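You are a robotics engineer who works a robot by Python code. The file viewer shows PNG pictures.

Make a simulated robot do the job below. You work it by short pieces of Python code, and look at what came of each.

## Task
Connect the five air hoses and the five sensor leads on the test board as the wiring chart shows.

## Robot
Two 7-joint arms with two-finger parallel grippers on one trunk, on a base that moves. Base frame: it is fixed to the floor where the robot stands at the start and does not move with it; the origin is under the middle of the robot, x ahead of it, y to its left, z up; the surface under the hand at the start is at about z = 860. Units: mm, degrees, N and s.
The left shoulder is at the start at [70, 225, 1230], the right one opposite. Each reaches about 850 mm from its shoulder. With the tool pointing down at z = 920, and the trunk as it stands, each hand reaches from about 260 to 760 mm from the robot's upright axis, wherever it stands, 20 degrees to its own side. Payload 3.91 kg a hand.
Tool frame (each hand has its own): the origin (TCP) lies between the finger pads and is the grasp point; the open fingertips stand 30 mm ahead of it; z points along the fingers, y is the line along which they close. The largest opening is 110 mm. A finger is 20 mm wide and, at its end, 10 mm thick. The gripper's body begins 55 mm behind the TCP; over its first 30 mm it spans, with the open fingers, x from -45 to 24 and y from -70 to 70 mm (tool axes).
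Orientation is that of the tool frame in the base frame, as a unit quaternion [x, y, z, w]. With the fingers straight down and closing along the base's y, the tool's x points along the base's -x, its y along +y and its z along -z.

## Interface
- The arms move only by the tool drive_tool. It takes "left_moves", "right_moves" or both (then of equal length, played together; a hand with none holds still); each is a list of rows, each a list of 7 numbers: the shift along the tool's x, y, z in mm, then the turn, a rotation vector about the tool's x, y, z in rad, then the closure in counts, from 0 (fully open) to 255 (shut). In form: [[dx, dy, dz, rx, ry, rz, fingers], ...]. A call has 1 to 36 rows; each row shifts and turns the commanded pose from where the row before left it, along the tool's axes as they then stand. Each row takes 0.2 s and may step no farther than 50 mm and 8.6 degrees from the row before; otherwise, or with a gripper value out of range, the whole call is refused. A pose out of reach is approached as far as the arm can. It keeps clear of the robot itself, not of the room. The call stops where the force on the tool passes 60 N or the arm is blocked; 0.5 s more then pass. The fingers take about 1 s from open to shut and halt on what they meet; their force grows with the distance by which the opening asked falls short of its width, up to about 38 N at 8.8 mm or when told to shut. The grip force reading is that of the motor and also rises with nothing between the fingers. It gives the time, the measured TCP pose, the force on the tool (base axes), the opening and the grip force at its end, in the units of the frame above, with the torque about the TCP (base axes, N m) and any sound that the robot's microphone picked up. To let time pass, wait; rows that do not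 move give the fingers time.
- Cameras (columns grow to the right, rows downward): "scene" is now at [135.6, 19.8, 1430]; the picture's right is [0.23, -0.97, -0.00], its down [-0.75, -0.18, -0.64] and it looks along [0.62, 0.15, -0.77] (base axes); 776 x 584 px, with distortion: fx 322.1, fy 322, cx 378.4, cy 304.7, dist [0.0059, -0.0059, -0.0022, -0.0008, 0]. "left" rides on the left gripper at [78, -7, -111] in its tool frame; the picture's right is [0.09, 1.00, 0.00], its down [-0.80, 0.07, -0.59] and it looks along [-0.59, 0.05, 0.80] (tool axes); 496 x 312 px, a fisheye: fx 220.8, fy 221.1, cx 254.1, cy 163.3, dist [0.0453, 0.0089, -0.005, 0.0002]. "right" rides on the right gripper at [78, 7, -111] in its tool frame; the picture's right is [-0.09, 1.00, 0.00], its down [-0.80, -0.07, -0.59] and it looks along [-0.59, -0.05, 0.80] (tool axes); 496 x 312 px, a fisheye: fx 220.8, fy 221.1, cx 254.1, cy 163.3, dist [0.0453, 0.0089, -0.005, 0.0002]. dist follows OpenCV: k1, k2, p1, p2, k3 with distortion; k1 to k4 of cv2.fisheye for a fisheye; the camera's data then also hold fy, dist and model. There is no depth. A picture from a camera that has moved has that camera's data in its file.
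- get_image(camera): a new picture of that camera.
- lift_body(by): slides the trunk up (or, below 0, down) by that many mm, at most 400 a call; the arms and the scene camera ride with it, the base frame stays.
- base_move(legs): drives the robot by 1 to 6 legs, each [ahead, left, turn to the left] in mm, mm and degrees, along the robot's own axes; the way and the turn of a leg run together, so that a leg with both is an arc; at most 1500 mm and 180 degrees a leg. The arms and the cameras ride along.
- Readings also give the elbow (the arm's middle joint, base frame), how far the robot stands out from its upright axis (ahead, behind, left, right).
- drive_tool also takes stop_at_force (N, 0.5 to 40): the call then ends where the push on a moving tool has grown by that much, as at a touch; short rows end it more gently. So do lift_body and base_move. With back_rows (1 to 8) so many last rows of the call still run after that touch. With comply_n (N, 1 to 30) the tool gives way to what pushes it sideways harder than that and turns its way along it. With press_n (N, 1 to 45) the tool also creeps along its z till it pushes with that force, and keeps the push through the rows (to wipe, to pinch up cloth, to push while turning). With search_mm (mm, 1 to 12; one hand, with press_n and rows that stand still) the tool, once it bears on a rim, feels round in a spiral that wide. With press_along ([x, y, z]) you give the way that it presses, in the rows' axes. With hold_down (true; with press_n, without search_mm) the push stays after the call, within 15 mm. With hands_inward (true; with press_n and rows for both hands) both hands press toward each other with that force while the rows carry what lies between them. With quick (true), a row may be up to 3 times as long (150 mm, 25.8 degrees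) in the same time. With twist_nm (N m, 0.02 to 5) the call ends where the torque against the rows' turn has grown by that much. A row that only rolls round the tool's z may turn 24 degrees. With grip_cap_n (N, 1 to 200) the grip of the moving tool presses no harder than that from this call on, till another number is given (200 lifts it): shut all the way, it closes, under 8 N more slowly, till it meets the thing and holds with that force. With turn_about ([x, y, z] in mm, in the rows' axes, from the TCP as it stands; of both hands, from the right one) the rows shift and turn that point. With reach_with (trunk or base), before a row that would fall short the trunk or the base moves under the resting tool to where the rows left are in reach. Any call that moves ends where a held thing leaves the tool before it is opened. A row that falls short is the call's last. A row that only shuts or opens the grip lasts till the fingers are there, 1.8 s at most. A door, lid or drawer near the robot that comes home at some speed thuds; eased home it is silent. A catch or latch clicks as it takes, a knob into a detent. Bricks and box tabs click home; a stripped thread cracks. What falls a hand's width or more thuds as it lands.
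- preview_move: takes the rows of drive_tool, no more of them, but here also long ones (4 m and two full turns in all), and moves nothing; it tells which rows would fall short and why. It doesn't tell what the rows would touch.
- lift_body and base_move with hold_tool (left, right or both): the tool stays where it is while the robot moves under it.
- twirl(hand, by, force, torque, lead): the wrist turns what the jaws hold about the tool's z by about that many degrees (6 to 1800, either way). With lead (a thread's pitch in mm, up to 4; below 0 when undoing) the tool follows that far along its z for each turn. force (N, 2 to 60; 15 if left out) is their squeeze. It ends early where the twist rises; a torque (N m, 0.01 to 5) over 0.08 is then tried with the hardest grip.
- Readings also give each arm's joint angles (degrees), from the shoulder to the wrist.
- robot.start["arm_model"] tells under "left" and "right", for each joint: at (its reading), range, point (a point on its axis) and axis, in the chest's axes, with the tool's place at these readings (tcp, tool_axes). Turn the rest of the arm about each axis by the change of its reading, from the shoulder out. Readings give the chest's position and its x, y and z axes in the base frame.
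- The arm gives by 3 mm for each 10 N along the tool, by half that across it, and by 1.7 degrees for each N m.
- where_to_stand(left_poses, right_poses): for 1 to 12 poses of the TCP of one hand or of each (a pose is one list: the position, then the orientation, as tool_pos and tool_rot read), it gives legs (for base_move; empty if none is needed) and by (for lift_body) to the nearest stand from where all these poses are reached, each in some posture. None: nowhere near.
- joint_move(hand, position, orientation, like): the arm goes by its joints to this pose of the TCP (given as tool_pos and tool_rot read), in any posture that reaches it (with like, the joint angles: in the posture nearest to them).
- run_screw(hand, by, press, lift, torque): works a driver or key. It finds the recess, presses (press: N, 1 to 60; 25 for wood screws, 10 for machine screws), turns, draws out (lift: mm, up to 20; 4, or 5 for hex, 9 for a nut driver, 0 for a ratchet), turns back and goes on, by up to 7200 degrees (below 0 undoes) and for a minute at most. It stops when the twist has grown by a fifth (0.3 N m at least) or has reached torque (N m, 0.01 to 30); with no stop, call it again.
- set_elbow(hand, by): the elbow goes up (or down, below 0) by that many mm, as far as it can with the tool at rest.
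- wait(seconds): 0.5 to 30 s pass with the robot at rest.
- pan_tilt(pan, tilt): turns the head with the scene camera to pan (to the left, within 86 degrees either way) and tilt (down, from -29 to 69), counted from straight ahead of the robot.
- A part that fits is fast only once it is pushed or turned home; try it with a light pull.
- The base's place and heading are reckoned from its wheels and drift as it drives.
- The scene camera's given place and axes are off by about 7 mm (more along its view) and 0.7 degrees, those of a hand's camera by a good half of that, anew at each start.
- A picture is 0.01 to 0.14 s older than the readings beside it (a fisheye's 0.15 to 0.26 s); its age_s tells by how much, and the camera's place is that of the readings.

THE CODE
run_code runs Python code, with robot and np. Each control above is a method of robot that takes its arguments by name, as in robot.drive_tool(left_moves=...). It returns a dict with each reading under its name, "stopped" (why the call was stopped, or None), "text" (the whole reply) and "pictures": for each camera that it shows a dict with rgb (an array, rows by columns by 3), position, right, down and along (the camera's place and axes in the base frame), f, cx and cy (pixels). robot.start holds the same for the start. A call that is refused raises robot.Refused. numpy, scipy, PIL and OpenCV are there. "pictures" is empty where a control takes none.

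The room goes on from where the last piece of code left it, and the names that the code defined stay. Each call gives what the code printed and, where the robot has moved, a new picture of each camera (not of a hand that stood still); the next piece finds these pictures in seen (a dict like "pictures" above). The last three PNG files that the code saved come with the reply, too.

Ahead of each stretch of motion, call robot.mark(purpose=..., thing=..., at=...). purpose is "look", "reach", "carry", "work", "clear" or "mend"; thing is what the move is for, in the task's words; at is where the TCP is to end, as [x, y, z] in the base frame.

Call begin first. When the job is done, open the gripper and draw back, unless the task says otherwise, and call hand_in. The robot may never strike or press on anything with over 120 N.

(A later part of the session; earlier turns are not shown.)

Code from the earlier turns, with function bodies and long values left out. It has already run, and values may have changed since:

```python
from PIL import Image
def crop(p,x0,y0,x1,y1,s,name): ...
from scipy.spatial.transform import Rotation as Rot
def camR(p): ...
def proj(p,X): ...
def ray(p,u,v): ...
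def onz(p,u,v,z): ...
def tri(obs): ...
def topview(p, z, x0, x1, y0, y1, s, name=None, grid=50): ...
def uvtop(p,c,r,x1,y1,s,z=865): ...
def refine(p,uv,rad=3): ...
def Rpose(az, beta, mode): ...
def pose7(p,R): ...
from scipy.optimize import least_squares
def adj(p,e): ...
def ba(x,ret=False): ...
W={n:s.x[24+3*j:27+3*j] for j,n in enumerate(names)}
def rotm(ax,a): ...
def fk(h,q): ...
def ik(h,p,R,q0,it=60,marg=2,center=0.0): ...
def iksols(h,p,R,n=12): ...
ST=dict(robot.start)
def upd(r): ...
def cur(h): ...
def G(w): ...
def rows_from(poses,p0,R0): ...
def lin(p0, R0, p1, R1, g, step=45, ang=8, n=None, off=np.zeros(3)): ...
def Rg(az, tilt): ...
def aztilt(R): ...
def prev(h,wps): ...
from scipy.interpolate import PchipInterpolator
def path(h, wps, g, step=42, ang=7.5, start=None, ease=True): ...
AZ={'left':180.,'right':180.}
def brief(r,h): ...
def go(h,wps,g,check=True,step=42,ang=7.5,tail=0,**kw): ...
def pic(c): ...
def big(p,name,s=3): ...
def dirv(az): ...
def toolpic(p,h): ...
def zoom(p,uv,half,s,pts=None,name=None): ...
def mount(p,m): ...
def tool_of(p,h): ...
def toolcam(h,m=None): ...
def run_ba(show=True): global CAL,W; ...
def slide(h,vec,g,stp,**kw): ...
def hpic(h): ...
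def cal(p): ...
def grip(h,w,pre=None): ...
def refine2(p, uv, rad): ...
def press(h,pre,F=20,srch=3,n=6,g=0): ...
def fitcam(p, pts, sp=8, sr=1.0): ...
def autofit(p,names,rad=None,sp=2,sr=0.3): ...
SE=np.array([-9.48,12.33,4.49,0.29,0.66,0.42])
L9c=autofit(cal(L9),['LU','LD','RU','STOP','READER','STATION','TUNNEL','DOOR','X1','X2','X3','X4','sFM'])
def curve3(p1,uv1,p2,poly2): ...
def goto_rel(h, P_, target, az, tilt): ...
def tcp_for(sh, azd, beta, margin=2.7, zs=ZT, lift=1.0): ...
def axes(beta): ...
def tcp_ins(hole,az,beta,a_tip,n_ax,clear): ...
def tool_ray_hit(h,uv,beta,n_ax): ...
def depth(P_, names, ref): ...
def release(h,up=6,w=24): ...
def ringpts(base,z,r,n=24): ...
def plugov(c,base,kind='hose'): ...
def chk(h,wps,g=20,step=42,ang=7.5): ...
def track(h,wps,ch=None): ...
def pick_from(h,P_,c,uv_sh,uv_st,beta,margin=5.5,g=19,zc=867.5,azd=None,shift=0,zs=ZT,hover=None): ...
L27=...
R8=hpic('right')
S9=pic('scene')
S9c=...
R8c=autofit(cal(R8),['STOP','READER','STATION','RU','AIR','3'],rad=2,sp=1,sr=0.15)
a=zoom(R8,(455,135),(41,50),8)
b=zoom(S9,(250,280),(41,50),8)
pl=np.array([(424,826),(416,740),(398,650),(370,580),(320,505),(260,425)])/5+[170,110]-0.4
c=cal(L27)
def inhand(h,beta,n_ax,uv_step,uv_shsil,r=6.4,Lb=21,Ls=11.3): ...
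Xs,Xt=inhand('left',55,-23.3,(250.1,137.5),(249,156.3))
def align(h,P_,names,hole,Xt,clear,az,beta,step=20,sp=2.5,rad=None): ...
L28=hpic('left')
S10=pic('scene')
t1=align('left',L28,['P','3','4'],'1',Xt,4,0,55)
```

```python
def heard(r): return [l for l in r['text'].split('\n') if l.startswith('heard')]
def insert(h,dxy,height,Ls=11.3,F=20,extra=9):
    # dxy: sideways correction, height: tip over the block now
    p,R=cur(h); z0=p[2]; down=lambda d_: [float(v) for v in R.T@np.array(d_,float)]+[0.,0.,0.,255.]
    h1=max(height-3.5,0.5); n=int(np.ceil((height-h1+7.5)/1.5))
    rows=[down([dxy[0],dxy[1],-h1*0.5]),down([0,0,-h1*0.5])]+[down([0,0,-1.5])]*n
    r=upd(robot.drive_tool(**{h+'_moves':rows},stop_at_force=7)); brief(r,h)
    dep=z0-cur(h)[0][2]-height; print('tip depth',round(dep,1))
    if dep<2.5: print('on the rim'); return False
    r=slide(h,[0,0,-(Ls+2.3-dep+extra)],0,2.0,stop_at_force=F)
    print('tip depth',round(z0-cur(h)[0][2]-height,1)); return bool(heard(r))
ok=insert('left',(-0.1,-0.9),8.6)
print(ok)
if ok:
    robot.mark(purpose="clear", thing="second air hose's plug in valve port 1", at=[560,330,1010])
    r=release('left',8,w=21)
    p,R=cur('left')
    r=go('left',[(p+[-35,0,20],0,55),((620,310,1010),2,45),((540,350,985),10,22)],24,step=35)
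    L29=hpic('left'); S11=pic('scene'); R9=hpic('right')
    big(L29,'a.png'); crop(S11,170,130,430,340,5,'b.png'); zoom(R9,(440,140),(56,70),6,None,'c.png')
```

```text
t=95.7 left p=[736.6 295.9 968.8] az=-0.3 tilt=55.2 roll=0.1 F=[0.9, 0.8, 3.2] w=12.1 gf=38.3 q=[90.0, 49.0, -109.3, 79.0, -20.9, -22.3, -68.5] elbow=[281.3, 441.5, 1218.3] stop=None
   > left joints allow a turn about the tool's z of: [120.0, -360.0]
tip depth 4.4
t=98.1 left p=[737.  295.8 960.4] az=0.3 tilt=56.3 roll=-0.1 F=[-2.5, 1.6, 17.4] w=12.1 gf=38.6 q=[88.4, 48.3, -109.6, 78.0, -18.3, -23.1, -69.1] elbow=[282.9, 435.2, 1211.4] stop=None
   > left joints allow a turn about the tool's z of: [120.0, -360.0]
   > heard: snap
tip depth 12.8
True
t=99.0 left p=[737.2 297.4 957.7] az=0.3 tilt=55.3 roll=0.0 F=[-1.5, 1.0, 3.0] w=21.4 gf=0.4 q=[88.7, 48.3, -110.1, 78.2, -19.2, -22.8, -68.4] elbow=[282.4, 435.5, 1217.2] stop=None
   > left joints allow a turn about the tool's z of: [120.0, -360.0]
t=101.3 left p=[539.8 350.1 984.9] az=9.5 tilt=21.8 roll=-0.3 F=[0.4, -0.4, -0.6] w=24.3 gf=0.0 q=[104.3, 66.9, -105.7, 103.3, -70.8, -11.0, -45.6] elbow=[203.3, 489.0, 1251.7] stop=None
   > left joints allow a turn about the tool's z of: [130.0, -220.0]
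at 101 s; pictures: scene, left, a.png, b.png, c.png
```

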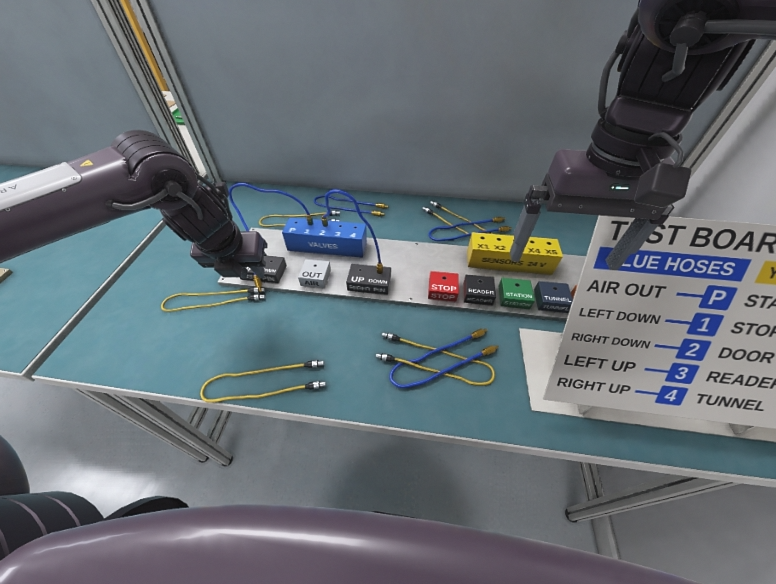

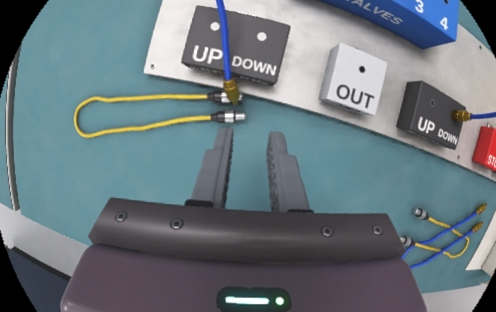

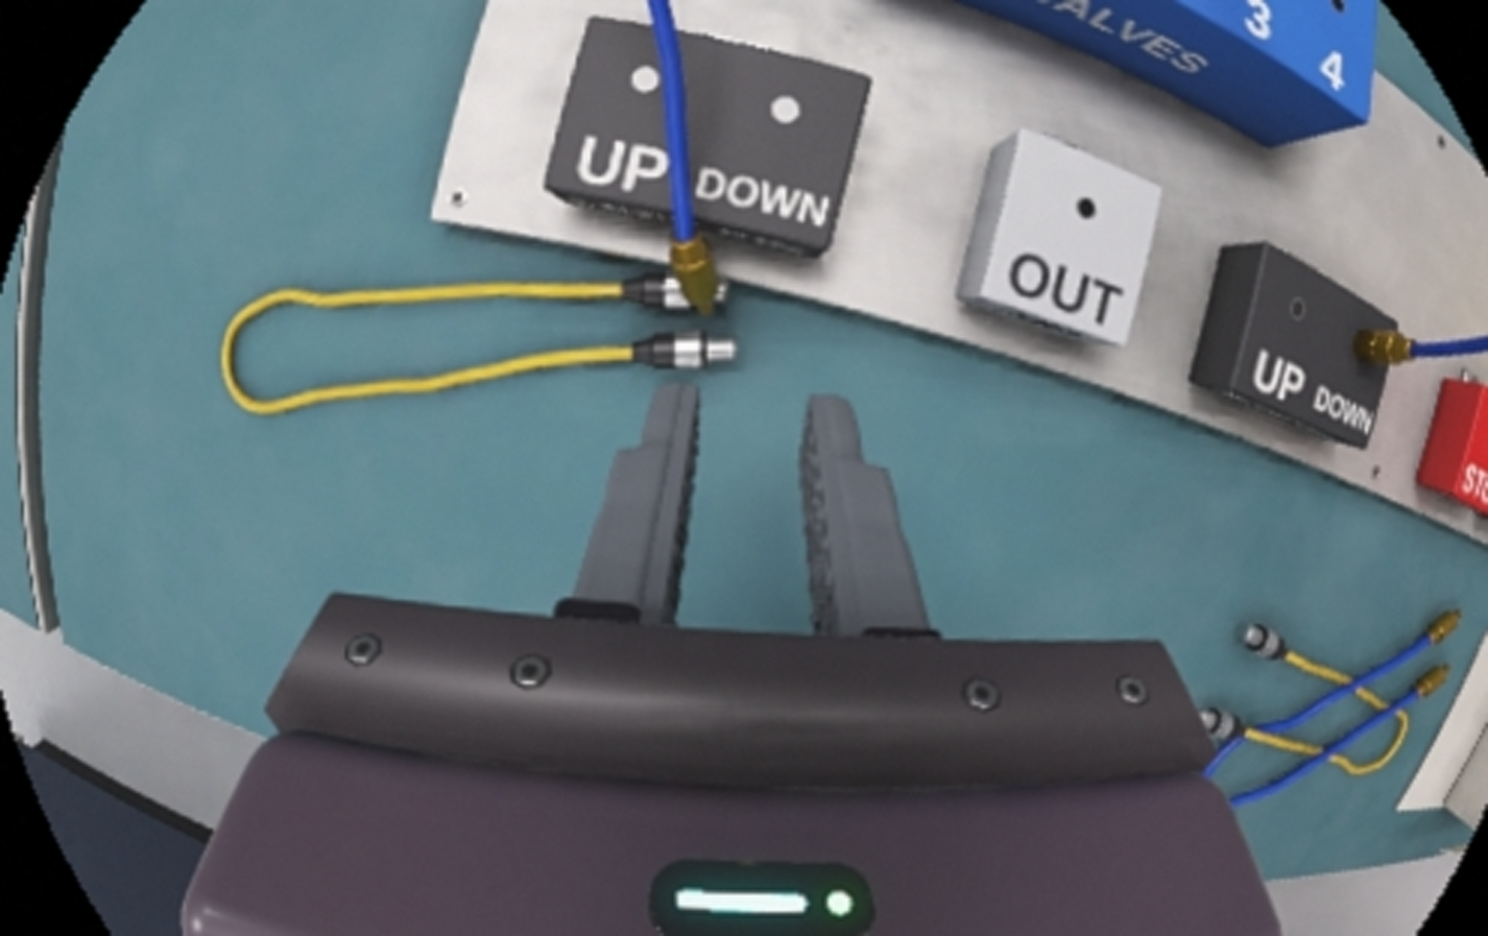

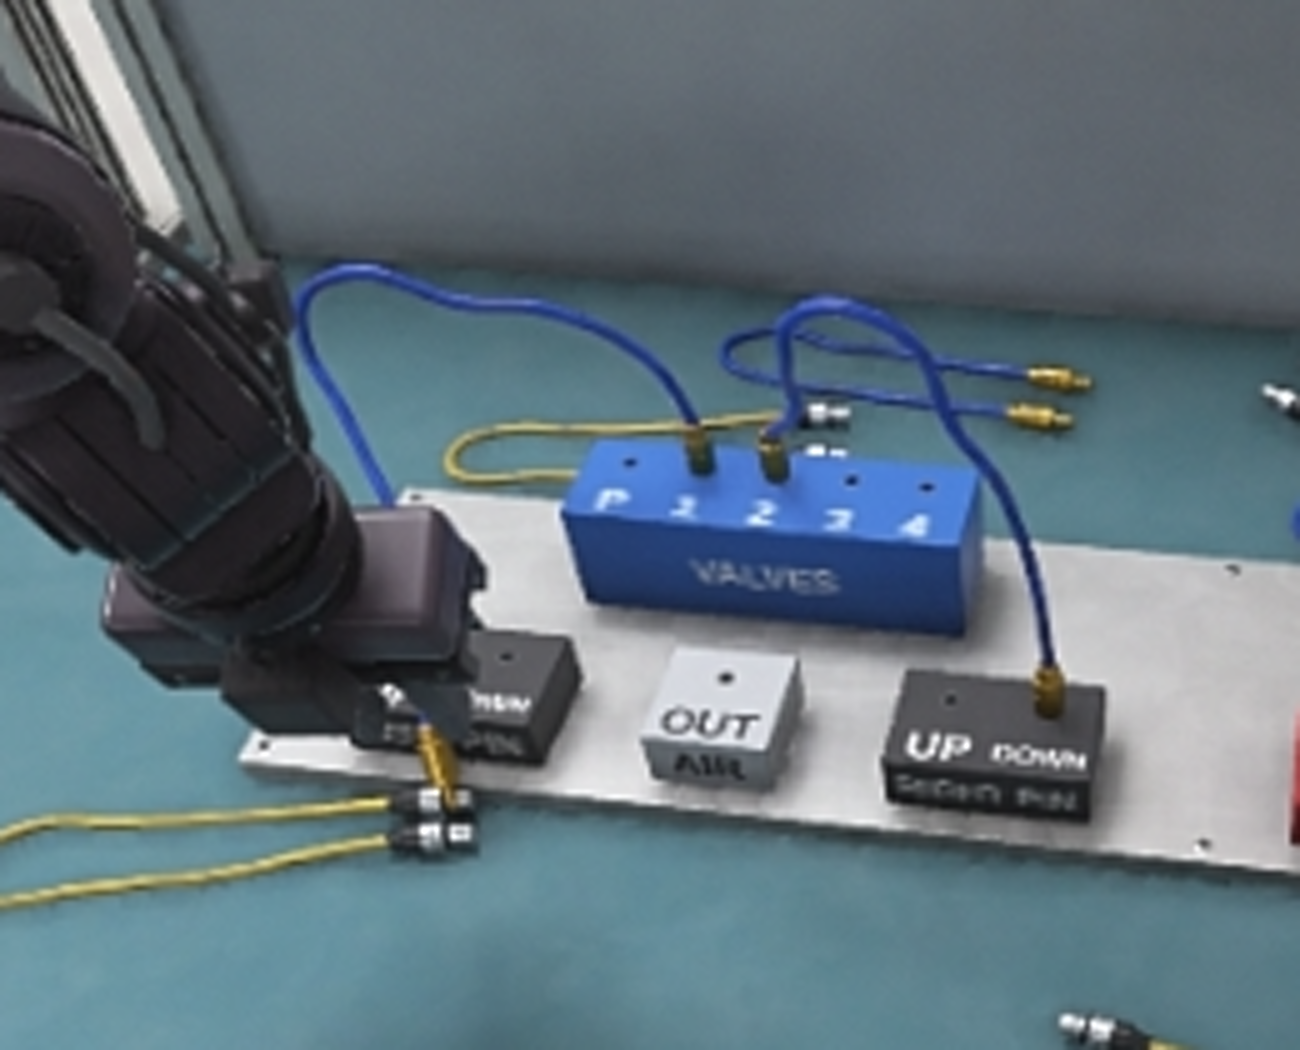

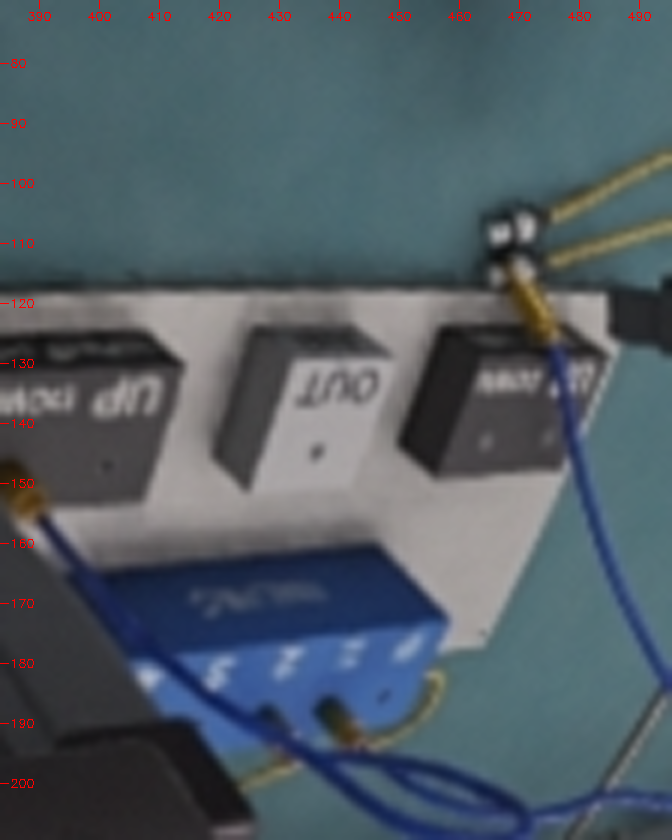

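```python
S11c=autofit(adj(S11,SE),['RU','AIR','LD','STOP','READER','STATION','TUNNEL','P','3','4','X1','X2','X4','X5','sFM'],rad=2,sp=6,sr=0.5)
R9c=autofit(cal(R9),['STOP','READER','STATION','RU','AIR','LD'],rad=2,sp=1,sr=0.15)
L29c=autofit(cal(L29),['LU','LD','AIR','RU','sFM','sFL'],sp=2,sr=0.15)
Image.fromarray(np.hstack([zoom(L29,(232,88),(20,28),12),zoom(S11,(257,280),(20,28),12),zoom(R9,(472,121),(20,28),12)])).save('a.png')
```

```text
cam fix [ 0.44 -0.92 -0.24  0.08  0.01  0.02] res [0.1, 0.2, 0.1, 0.1, 0.3, 0.1, 0.1, 0.1, 0.1, 0.0, 0.2, 0.1, 0.2, 0.1, 0.2]
  cam fix [-0.27  0.02 -0.04  0.03  0.04 -0.03] res [0.0, 0.1, 0.1, 0.3, 0.2, 0.0]
  cam fix [ 1.55 -0.99  0.99 -0.04 -0.    0.04] res [0.2, 0.1, 0.2, 0.2, 0.2, 0.4]
at 101 s; pictures: a.png
```

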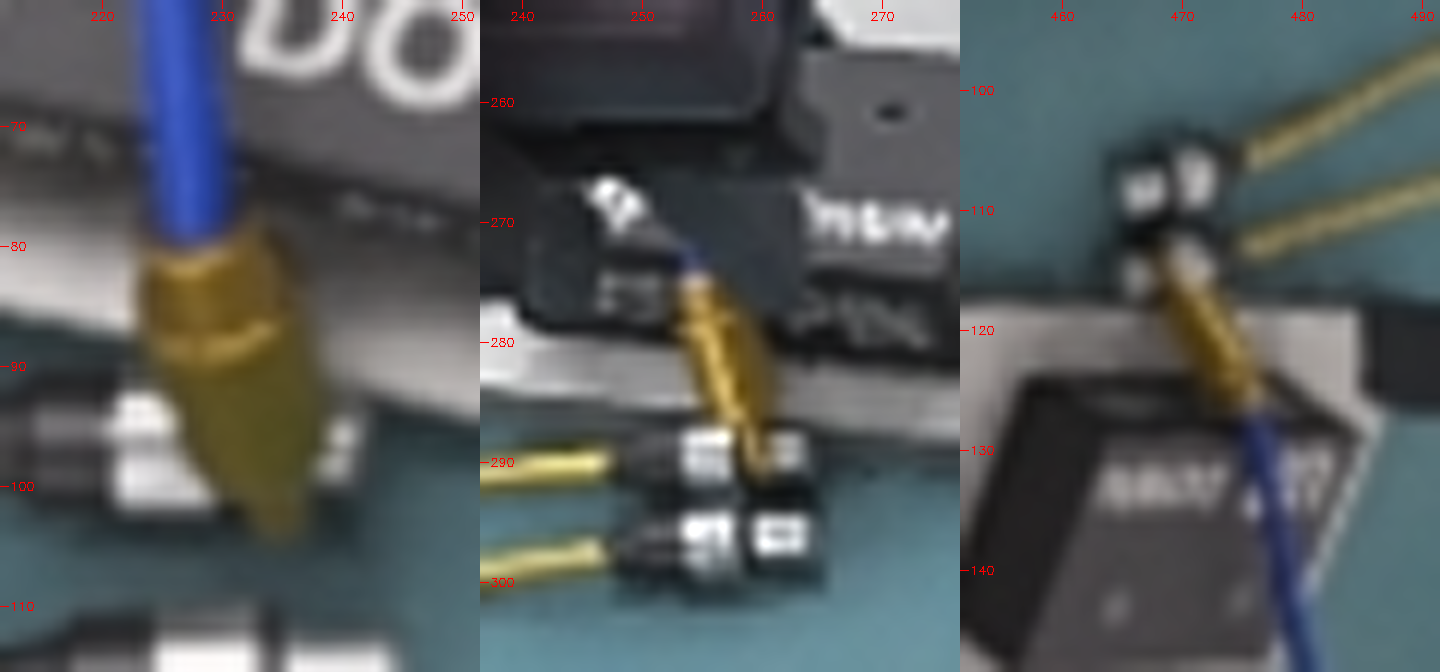

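```python
PROF={'hose':[(0,4.6),(7.3,5.0),(7.3,6.4),(28.3,6.4),(28.3,2.6),(39,2.6)],'lead':[(0,4.2),(8,6.5),(8,7.2),(30,7.2),(30,4.5),(41,4.5)]}
def plugpts(rear,ax,kind='hose',n=16):
    ax=ax/np.linalg.norm(ax); u=np.cross(ax,[0.3,0.2,0.9]); u/=np.linalg.norm(u); v=np.cross(ax,u); t=np.linspace(0,2*np.pi,n,endpoint=False)
    return np.vstack([rear+s_*ax+r_*(np.cos(t)[:,None]*u+np.sin(t)[:,None]*v) for s_,r_ in PROF[kind]])
def fitplug(obs,L=39.0):
    # obs: (camera, distance from the rear along the axis, u, v)
    r0=tri([(c,u,v) for c,s_,u,v in obs if s_==0])[0]; sm=max(o[1] for o in obs); t0=tri([(c,u,v) for c,s_,u,v in obs if s_==sm])[0]
    f=lambda x: np.concatenate([proj(c,x[:3]+s_*x[3:]/np.linalg.norm(x[3:]))-[u,v] for c,s_,u,v in obs]+[[np.linalg.norm(x[3:])-1]])
    s=least_squares(f,np.r_[r0,(t0-r0)/np.linalg.norm(t0-r0)]); ax=s.x[3:]/np.linalg.norm(s.x[3:])
    print('free length',round(np.linalg.norm(t0-r0),1),'rear',np.round(s.x[:3],1),'az',round(np.degrees(np.arctan2(ax[1],ax[0])),1),'pitch',round(np.degrees(np.arcsin(ax[2])),1),'res',np.round(s.fun,1))
    return s.x[:3],ax
rear,ax=fitplug([(L29c,0,228,79.5),(S11c,0,254.7,274.8),(R9c,0,475.6,126.3),(L29c,38,235,103.3),(S11c,38,260,290.7),(R9c,38,468.4,112.5)])
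PP=plugpts(rear,ax)
Image.fromarray(np.hstack([zoom(L29,(232,88),(20,28),12,proj(L29c,PP)),zoom(S11,(257,280),(20,28),12,proj(S11c,PP)),zoom(R9,(472,121),(20,28),12,proj(R9c,PP))])).save('a.png')
pl=np.array([(684,238),(680,160),(672,80),(657,0)])/3-0.33
for uv in [(477.5,136),(480,146),(482,156)]: print(curve3(R9c,uv,L29c,pl))
```

```text
free length 38.4 rear [596.5 383.4 902.1] az -153.2 pitch -52.2 res [ 0.  -0.1  0.   0.3  0.1 -0.   0.1  0.2 -0.4  0.4 -0.2  0.9 -0. ]
(array([617., 389., 915.]), np.float64(0.2))
(array([637., 396., 931.]), np.float64(0.3))
(array([658., 402., 946.]), np.float64(5.3))
at 101 s; pictures: a.png
```

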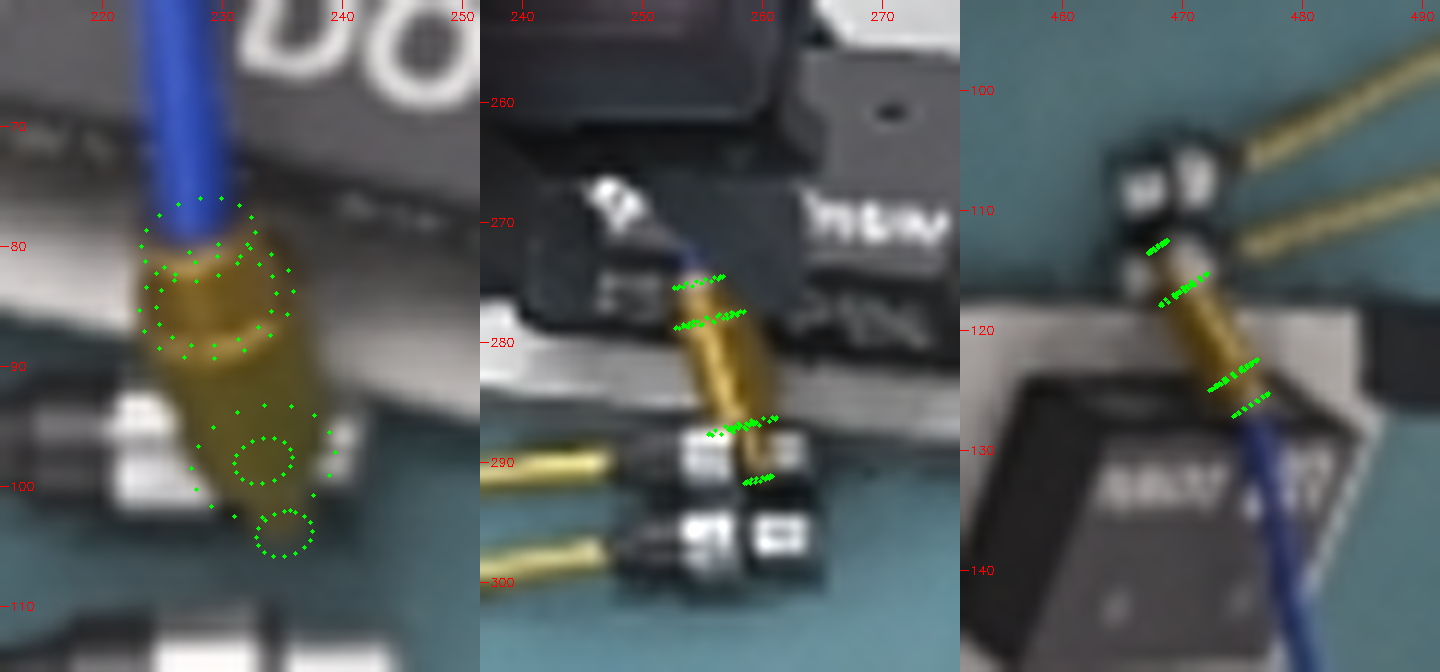

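```python
def Re(az,tilt,roll=0.): return Rg(az,tilt)@rotm([1,0,0],np.radians(roll))
def euler(R):
    x=R[:,0]; az=np.degrees(np.arctan2(x[1],x[0])); t=np.degrees(np.arcsin(np.clip(x[2],-1,1))); M=Rg(az,t).T@R
    return az,t,np.degrees(np.arctan2(M[2,1],M[1,1]))
def path(h,wps,g,step=42,ang=7.5,start=None,ease=True):
    # wps: (pos, az, tilt[, roll[, opening]])
    p0,R0=start if start is not None else cur(h)
    az0,t0,r0=euler(R0); az0+=360*np.round((AZ[h]-az0)/360)
    K=np.array([np.r_[p0,az0,t0,r0]]+[np.r_[np.array(w[0],float),w[1],w[2],w[3] if len(w)>3 else 0.] for w in wps])
    gs=[(w[4] if len(w)>4 else g) for w in wps]
    D=np.diff(K,axis=0); seg=np.maximum(np.maximum(np.linalg.norm(D[:,:3],axis=1)/step,np.linalg.norm(D[:,3:],axis=1)/ang),1e-3)
    T=np.r_[0,np.cumsum(seg)]; f=PchipInterpolator(T,K,axis=0)
    tt=np.linspace(0,T[-1],300); Q=f(tt); RR=Rot.from_matrix(np.array([Re(*q[3:]) for q in Q]))
    da=np.degrees((RR[:-1].inv()*RR[1:]).magnitude())
    S=np.r_[0,np.cumsum(np.maximum(np.linalg.norm(np.diff(Q[:,:3],axis=0),axis=1)/step,da/ang)+1e-9)]
    n=max(int(np.ceil(S[-1]+(1.0 if ease and S[-1]>1.2 else 0))),1); w=np.ones(n)
    if ease and n>2: w[0]=0.55; w[-1]=0.45
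    out=[]
    for t in np.interp(np.cumsum(w)/w.sum()*S[-1],S,tt):
        k=f(t); i=min(np.searchsorted(T[1:],t-1e-9),len(gs)-1); out.append((k[:3],Re(*k[3:]),G(gs[i])))
    return out
def grasp_R(ax,nvec,beta):
    n=np.array(nvec,float); n-=ax*(n@ax); n/=np.linalg.norm(n); b=np.radians(beta)
    z=np.cos(b)*ax-np.sin(b)*n; x=-np.sin(b)*ax-np.cos(b)*n
    return np.stack([x,np.cross(z,x),z],1)
def fingerpts(p,R,w):
    P=[]
    for s_ in(-1,1):
        for z,hw,th in[(30,9,10.5),(22,10,10.5),(12,10,10.5),(0,10,16),(-25,11,17),(-50,11,17)]:
            for x in(-hw,0,hw):
                for y in(w/2,w/2+th): P.append([x,s_*y,z])
    return p+np.array(P)@R.T
def bodypts(p,R):
    P=[[x,y,z] for x in(-45,-20,0,24) for y in(-62,-30,0,30,62) for z in(-55,-85,-110)]+[[78+x,-7+y,-111+z] for x in(-16,16) for y in(-16,16) for z in(-22,8)]
    return p+np.array(P)@R.T
BOX={'table':([300,-900,700],[1100,900,861]),'board':([589,-432,850],[806,484,874]),'LEFT':([602,336,870],[667,436,902.8]),'AIR':([603,225,870],[667,287,902.8]),'RIGHT':([606,79,870],[667,173,902.8]),
 'VALVES':([719,155,870],[779,355,932.8]),'SENS':([718,-305,870],[782,-98,932.8]),'wall':([1012,-900,800],[1200,900,2000])}
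for n in('STOP','READER','STATION','TUNNEL','DOOR'): BOX[n]=([606+(W[n][0]-648.6),W[n][1]-30.5,870],[668+(W[n][0]-648.6),W[n][1]+30.5,902.8])
def clearance(P,k=3):
    out=[]
    for n,(lo,hi) in BOX.items():
        d_=np.maximum(np.array(lo)-P,P-np.array(hi)); s_=np.where((d_<0).all(1),d_.max(1),np.linalg.norm(np.maximum(d_,0),axis=1)); out.append((round(float(s_.min()),1),n))
    return sorted(out)[:k]
beta=60; Rgp=grasp_R(ax,[-1,0,0],beta); a_,n_=axes(beta); ASH,NAX=29.5,-23.5
tq=rear+28.3*ax-Rgp@(ASH*a_+NAX*n_); E=euler(Rgp); print(tq,E,clearance(fingerpts(tq,Rgp,21)),fingerpts(tq,Rgp,21)[:,2].min())
robot.mark(purpose="reach", thing="second air hose's free plug", at=[float(v) for v in tq])
dd=L29c['position']-cal(L29)['position']
r=go('left',[(goto_rel('left',L29,tq-dd-26*Rgp[:,2],0,0),*E)],21,step=25,ang=5)
L30=hpic('left'); L30c=autofit(cal(L30),['LU','LD','AIR','sFL'],sp=2,sr=0.15)
zoom(L30,(250,120),(50,45),9,proj(L30c,PP),'a.png')
```

```text
[577.4524075  387.95225878 915.21493328] (np.float64(9.492041579866113), np.float64(25.268312555990132), np.float64(-21.390234872340056)) [(3.0, 'LEFT'), (7.9, 'board'), (18.2, 'table')] 879.1861393493048
t=103.3 left p=[564.3 394.3 935.8] az=0.1 tilt=28.2 roll=19.0 F=[-1.0, -0.5, -0.2] w=21.1 gf=0.0 q=[93.2, 75.6, -106.9, 90.8, -44.5, 10.0, -67.2] elbow=[164.1, 511.1, 1231.1] stop=None
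   > left joints allow a turn about the tool's z of: [110.0, -240.0]
  cam fix [ 0.89 -1.73 -0.48  0.01  0.01  0.13] res [0.5, 0.1, 0.1, 0.7]
at 103 s; pictures: scene, left, a.png
```

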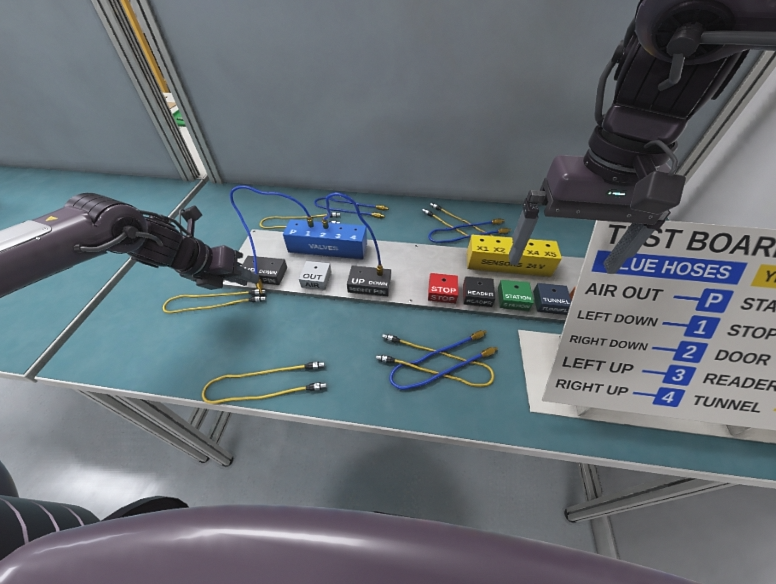

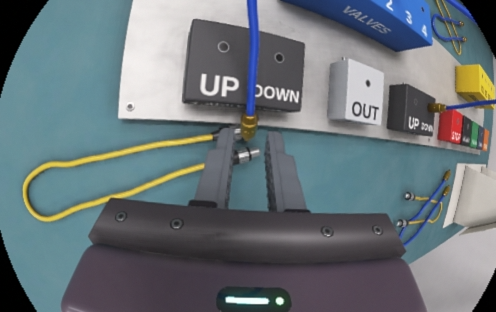

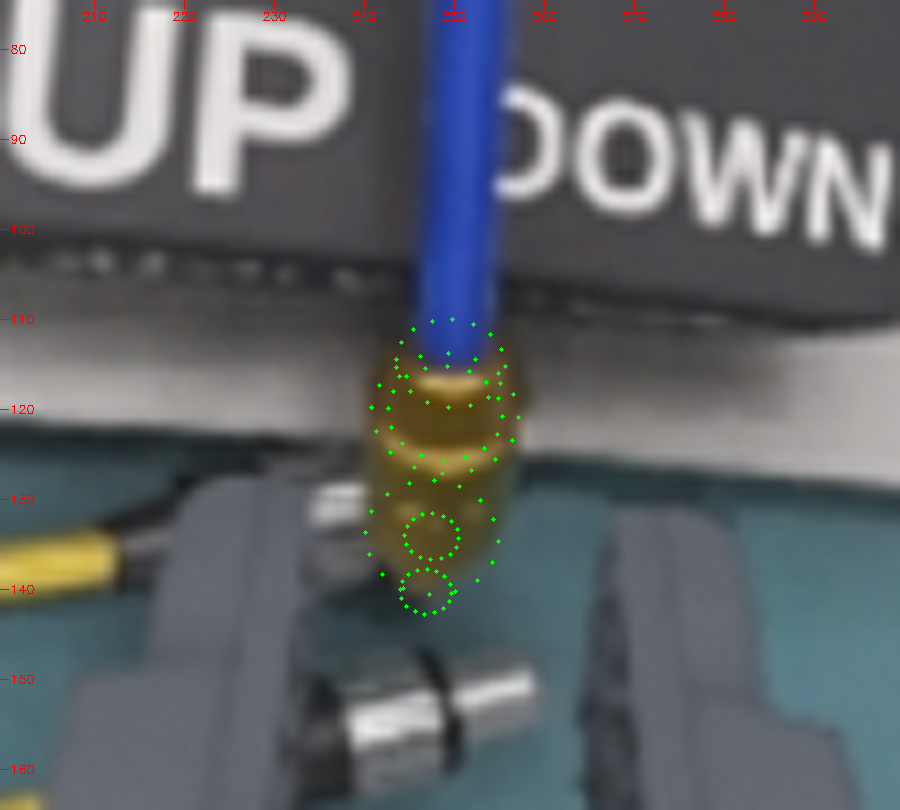

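```python
dd=L30c['position']-cal(L30)['position']
t1=goto_rel('left',L30,tq-dd+0.7*Rgp[:,0],0,0)
r=go('left',[(t1,*E)],21,step=5,stop_at_force=3)
print('short by',np.round(t1-cur('left')[0],1))
if np.linalg.norm(t1-cur('left')[0])<3:
    r=grip('left',0); L31=hpic('left')
    if 11<ST['left_width']<14:
        tq=tcp_ins(W['LD'],0,60,40.8,-23.5,14)
        robot.mark(purpose="carry", thing="second air hose's plug to LEFT DOWN", at=[float(v) for v in tq-[0,0,27]])
        p=cur('left')[0]
        r=go('left',[(p+[-4,-1,32],7,33,-15),(tq+[-12,3,6],1,55,-2),(tq,0,60,0)],0,step=25,ang=6)
        L32=hpic('left'); R10=hpic('right')
        Image.fromarray(np.hstack([zoom(L31,(250,145),(35,40),9),zoom(L32,(250,145),(35,40),9)])).save('a.png')
```

```text
t=105.1 left p=[577.9 388.5 916.6] az=0.1 tilt=28.2 roll=19.0 F=[0.5, 1.1, -0.1] w=21.1 gf=0.1 q=[90.4, 72.0, -107.4, 87.2, -41.3, 10.1, -66.8] elbow=[180.5, 504.4, 1224.9] stop=None
   > left joints allow a turn about the tool's z of: [110.0, -250.0]
short by [ 0.2 -0.1 -1.1]
t=105.9 left p=[578.1 388.4 916.3] az=0.2 tilt=28.2 roll=19.1 F=[0.6, 0.0, 0.0] w=12.8 gf=37.6 q=[90.4, 72.0, -107.3, 87.1, -41.3, 10.2, -66.8] elbow=[181.3, 503.5, 1225.6] stop=None
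   > left joints allow a turn about the tool's z of: [110.0, -250.0]
t=108.0 left p=[623.  364.6 956.4] az=-0.2 tilt=59.7 roll=0.0 F=[-0.5, 0.7, 0.5] w=12.8 gf=38.0 q=[86.3, 74.6, -112.6, 103.1, -4.8, -26.6, -82.1] elbow=[166.0, 509.0, 1217.4] stop=None
   > left joints allow a turn about the tool's z of: [100.0, -260.0]
at 108 s; pictures: scene, left, a.png
```

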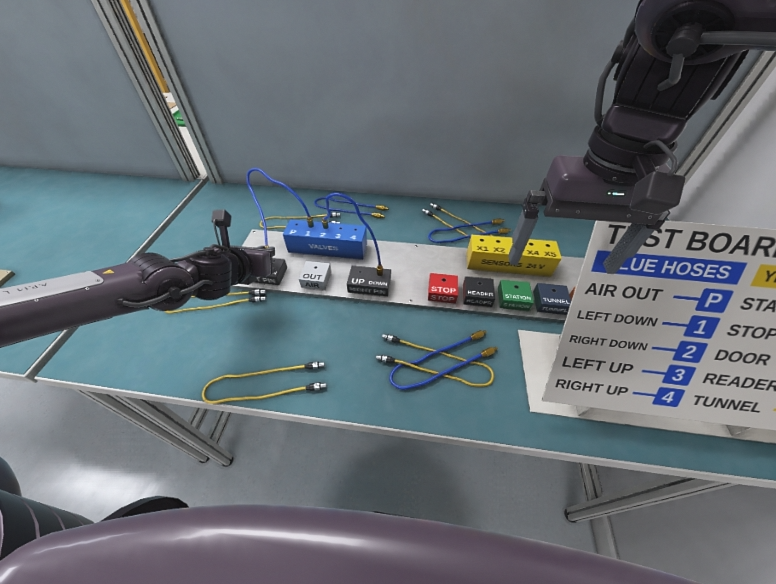

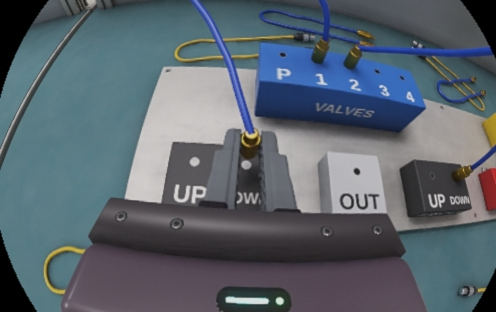

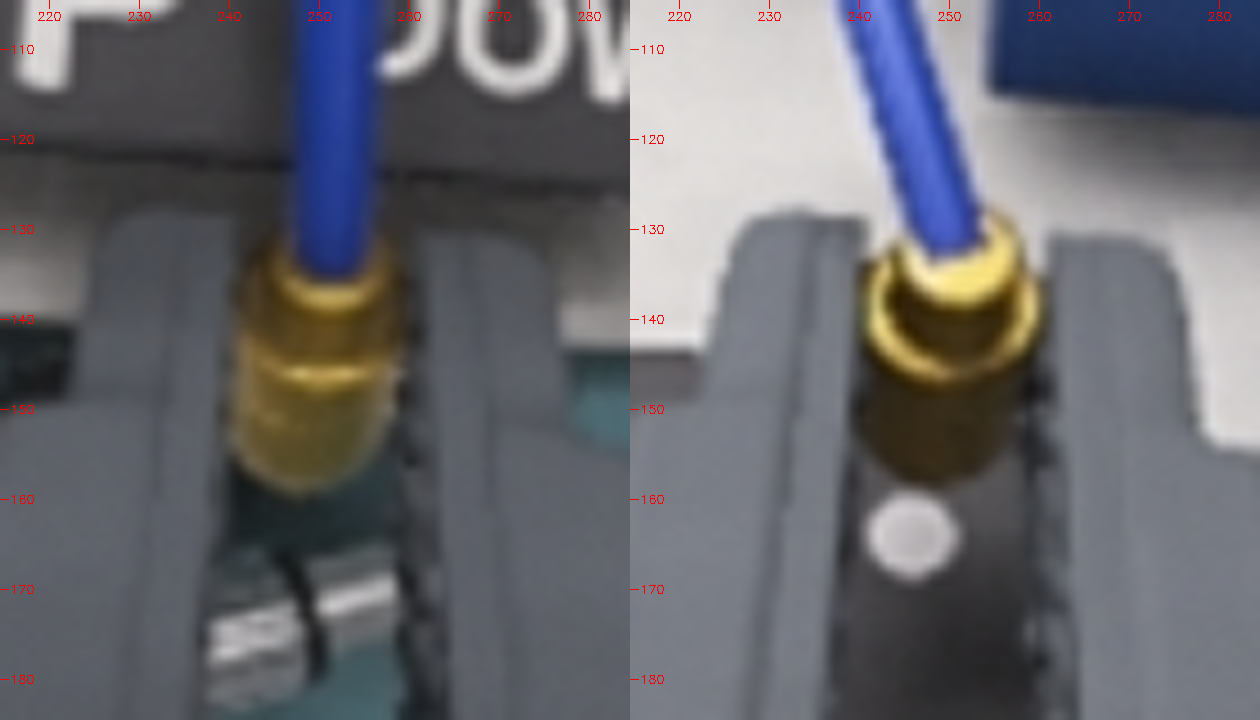

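```python
Xs,Xt=inhand('left',60,-24,(250.3,138.5),(248,158.7)); print(tool_ray_hit('left',(251.1,133),60,-24)[1:])
Xt[1]-=0.3
c=autofit(cal(L32),['LU','LD','AIR','RU','P','3'],sp=2.5,sr=0.12); dd=c['position']-cal(L32)['position']; p,R=tool_of(L32,'left')
e=p+dd+R@Xt-W['LD']; print(e)
robot.mark(purpose="work", thing="second air hose's plug into LEFT DOWN", at=[float(v) for v in cur('left')[0]-e-[0,0,13]])
ok=insert('left',-e[:2],e[2])
print(ok)
L33=hpic('left'); zoom(L33,(250,145),(45,40),9,None,'a.png')
```

```text
step a=9.4 y=0.4; shoulder a=29.3 y=0.3; body 19.9
(np.float64(2.0), np.float64(0.5))
  cam fix [ 1.42 -1.28 -1.14  0.01  0.01 -0.06] res [0.1, 0.1, 0.2, 0.2, 0.2, 0.1]
[ 0.40830715 -0.72782834 12.4943452 ]
t=110.5 left p=[621.1 364.3 936.6] az=0.0 tilt=60.0 roll=0.0 F=[-2.0, 0.7, 4.4] w=12.8 gf=37.8 q=[83.6, 73.0, -113.5, 101.0, -0.9, -26.4, -83.0] elbow=[173.3, 505.4, 1210.3] stop=None
   > left joints allow a turn about the tool's z of: [100.0, -260.0]
tip depth 7.3
t=112.5 left p=[621.6 365.1 930.5] az=0.4 tilt=61.3 roll=-0.2 F=[-6.4, 1.4, 16.7] w=12.8 gf=37.9 q=[81.8, 71.8, -114.0, 99.6, 2.6, -26.9, -83.8] elbow=[182.6, 503.0, 1205.3] stop=None
   > left joints allow a turn about the tool's z of: [100.0, -270.0]
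   > heard: snap
tip depth 13.4
True
at 113 s; pictures: scene, left, a.png
```

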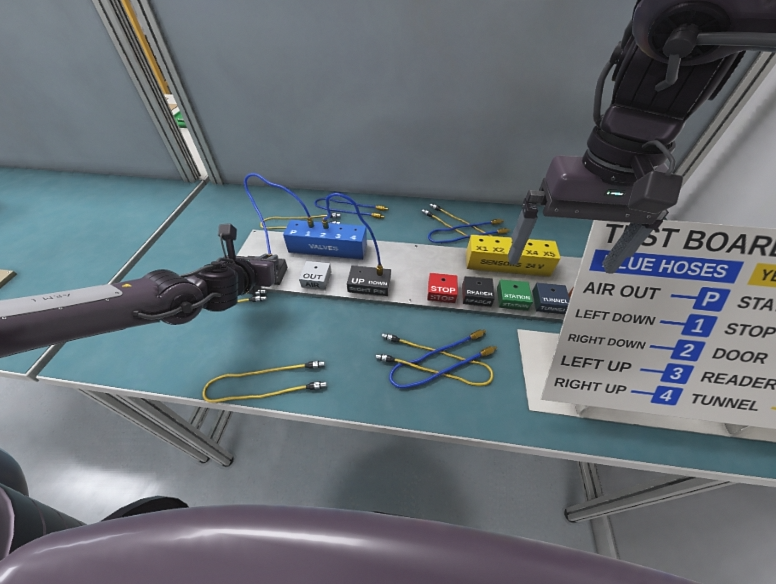

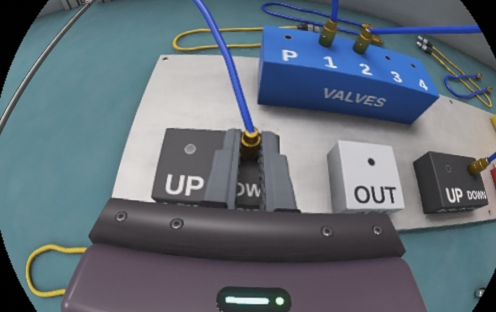

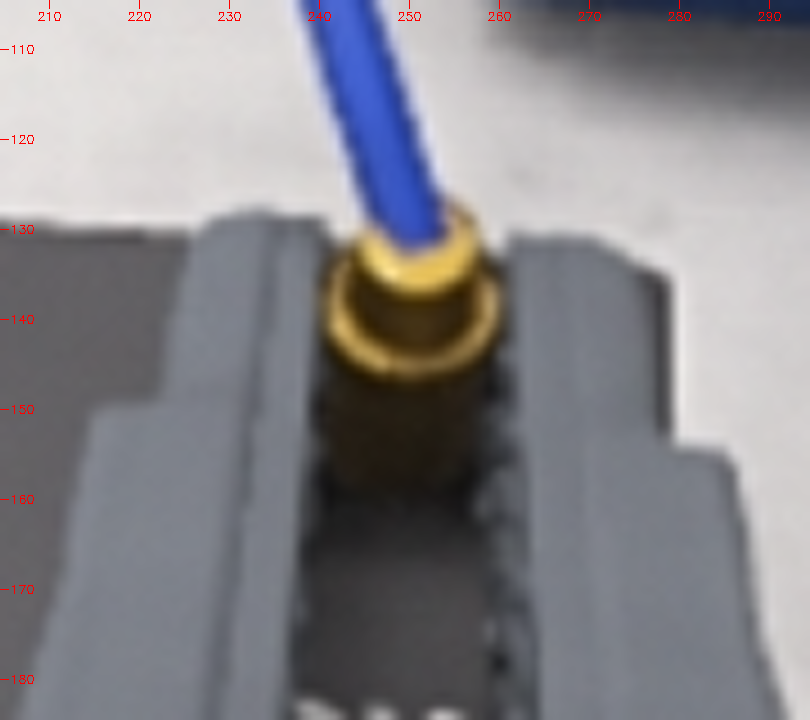

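```python
c=L9c
for nm_,uv in dict(tip=(1139,490),rear=(1081,516)).items(): print(nm_,np.round(onz(c,(uv[0]-1)/3,(uv[1]-1)/3,867.5),1))
t_=onz(c,1138/3,489/3,867.5); r_=onz(c,1080/3,515/3,867.5); v=t_-r_; azd=np.degrees(np.arctan2(v[1],v[0])); sh=(t_+r_)/2+8.5*dirv(azd); print(sh,azd)
azd=-58.5
tq,ash=tcp_for(sh,azd,55,5.5)
robot.mark(purpose="clear", thing="second air hose's plug in LEFT DOWN", at=[585,360,955])
r=release('left',9,w=22)
p,R=cur('left')
robot.mark(purpose="reach", thing="third air hose's plug", at=[float(v) for v in tq])
r=go('left',[(p+[-40,-3,25],0,58),((520,150,985),55,12),(tq+[0,0,32],azd+180,-35)],24)
L34=hpic('left'); c=cal(L34)
zoom(L34,(250,105),(60,50),8,[proj(c,sh),proj(c,sh+11.3*dirv(azd)),proj(c,sh-21*dirv(azd)),proj(c,sh-28.3*dirv(azd))],'a.png')
```

```text
tip [ 544.5 -139.3  867.5]
rear [ 522.3 -109.3  867.5]
[ 538.46403628 -131.10107573  867.5       ] -53.48987960986246
t=113.7 left p=[621.9 364.8 928.3] az=-0.3 tilt=60.0 roll=0.1 F=[0.3, 0.4, -0.1] w=22.4 gf=0.1 q=[82.3, 72.4, -113.5, 100.1, 0.5, -26.3, -83.4] elbow=[178.4, 507.0, 1209.0] stop=None
   > left joints allow a turn about the tool's z of: [100.0, -260.0]
t=119.4 left p=[ 525.1 -106.1  919.9] az=121.7 tilt=-34.6 roll=-0.0 F=[-1.2, 0.0, 0.1] w=23.8 gf=0.0 q=[83.9, 16.6, -99.9, 89.6, -43.8, -13.1, 98.6] elbow=[361.3, 292.8, 1199.9] stop=None
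   > left joints allow a turn about the tool's z of: [300.0, -130.0]
at 119 s; pictures: scene, left, a.png
```

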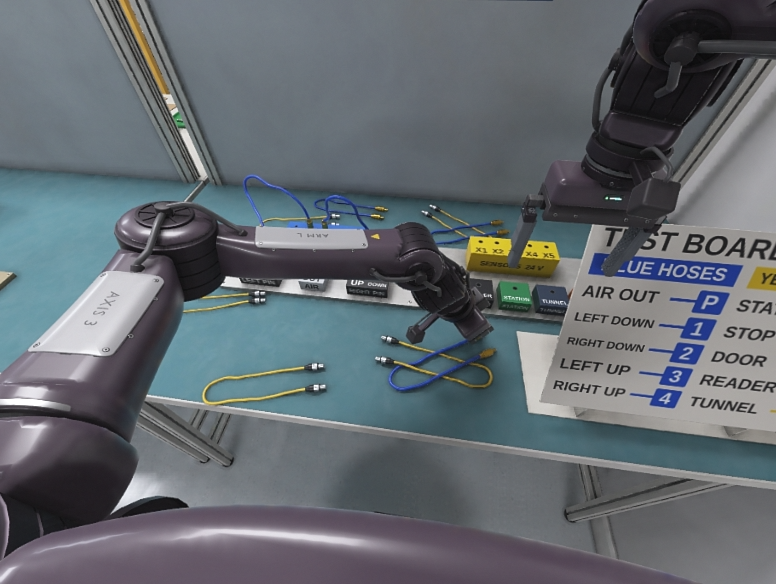

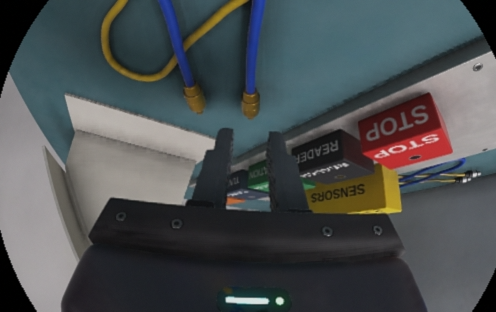

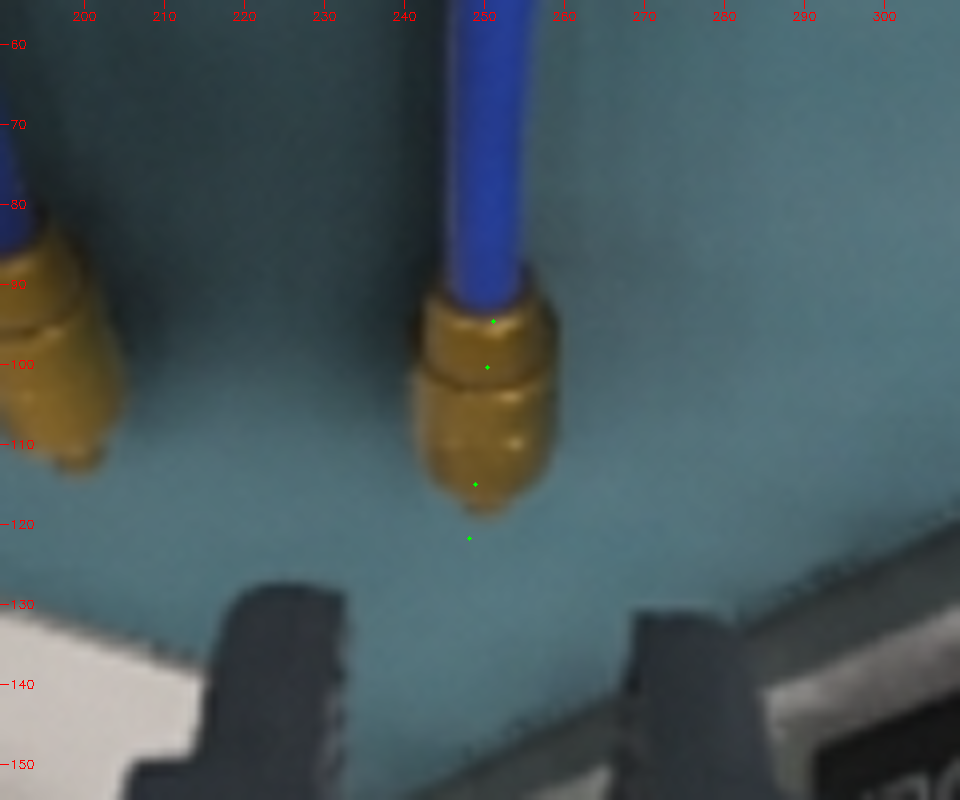

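```python
print(np.round(proj(c,[W['STOP'],W['sFM'],W['READER'],W['cbBL'],W['cbFL']]),1))
a=zoom(L34,(440,115),(55,60),6,proj(c,[W['STOP'],W['sFM']])); b=zoom(L34,(140,125),(85,60),6,proj(c,[W['cbBL'],W['cbFL']]))
Image.fromarray(np.hstack([b,a])).save('a.png')
for nm_,uv in dict(step=(250.3,95.3),sh=(250,109.7),tip=(250.1,116.3)).items(): print(nm_,np.round(onz(c,*uv,867.5),1))
```

```text
[[412.6 160.4]
 [475.5  72.6]
 [338.2 179.2]
 [227.1 145. ]
 [ 66.6  96.5]]
step [ 523.7 -108.   867.5]
sh [ 534.5 -123.9  867.5]
tip [ 540.4 -132.1  867.5]
at 119 s; pictures: a.png
```

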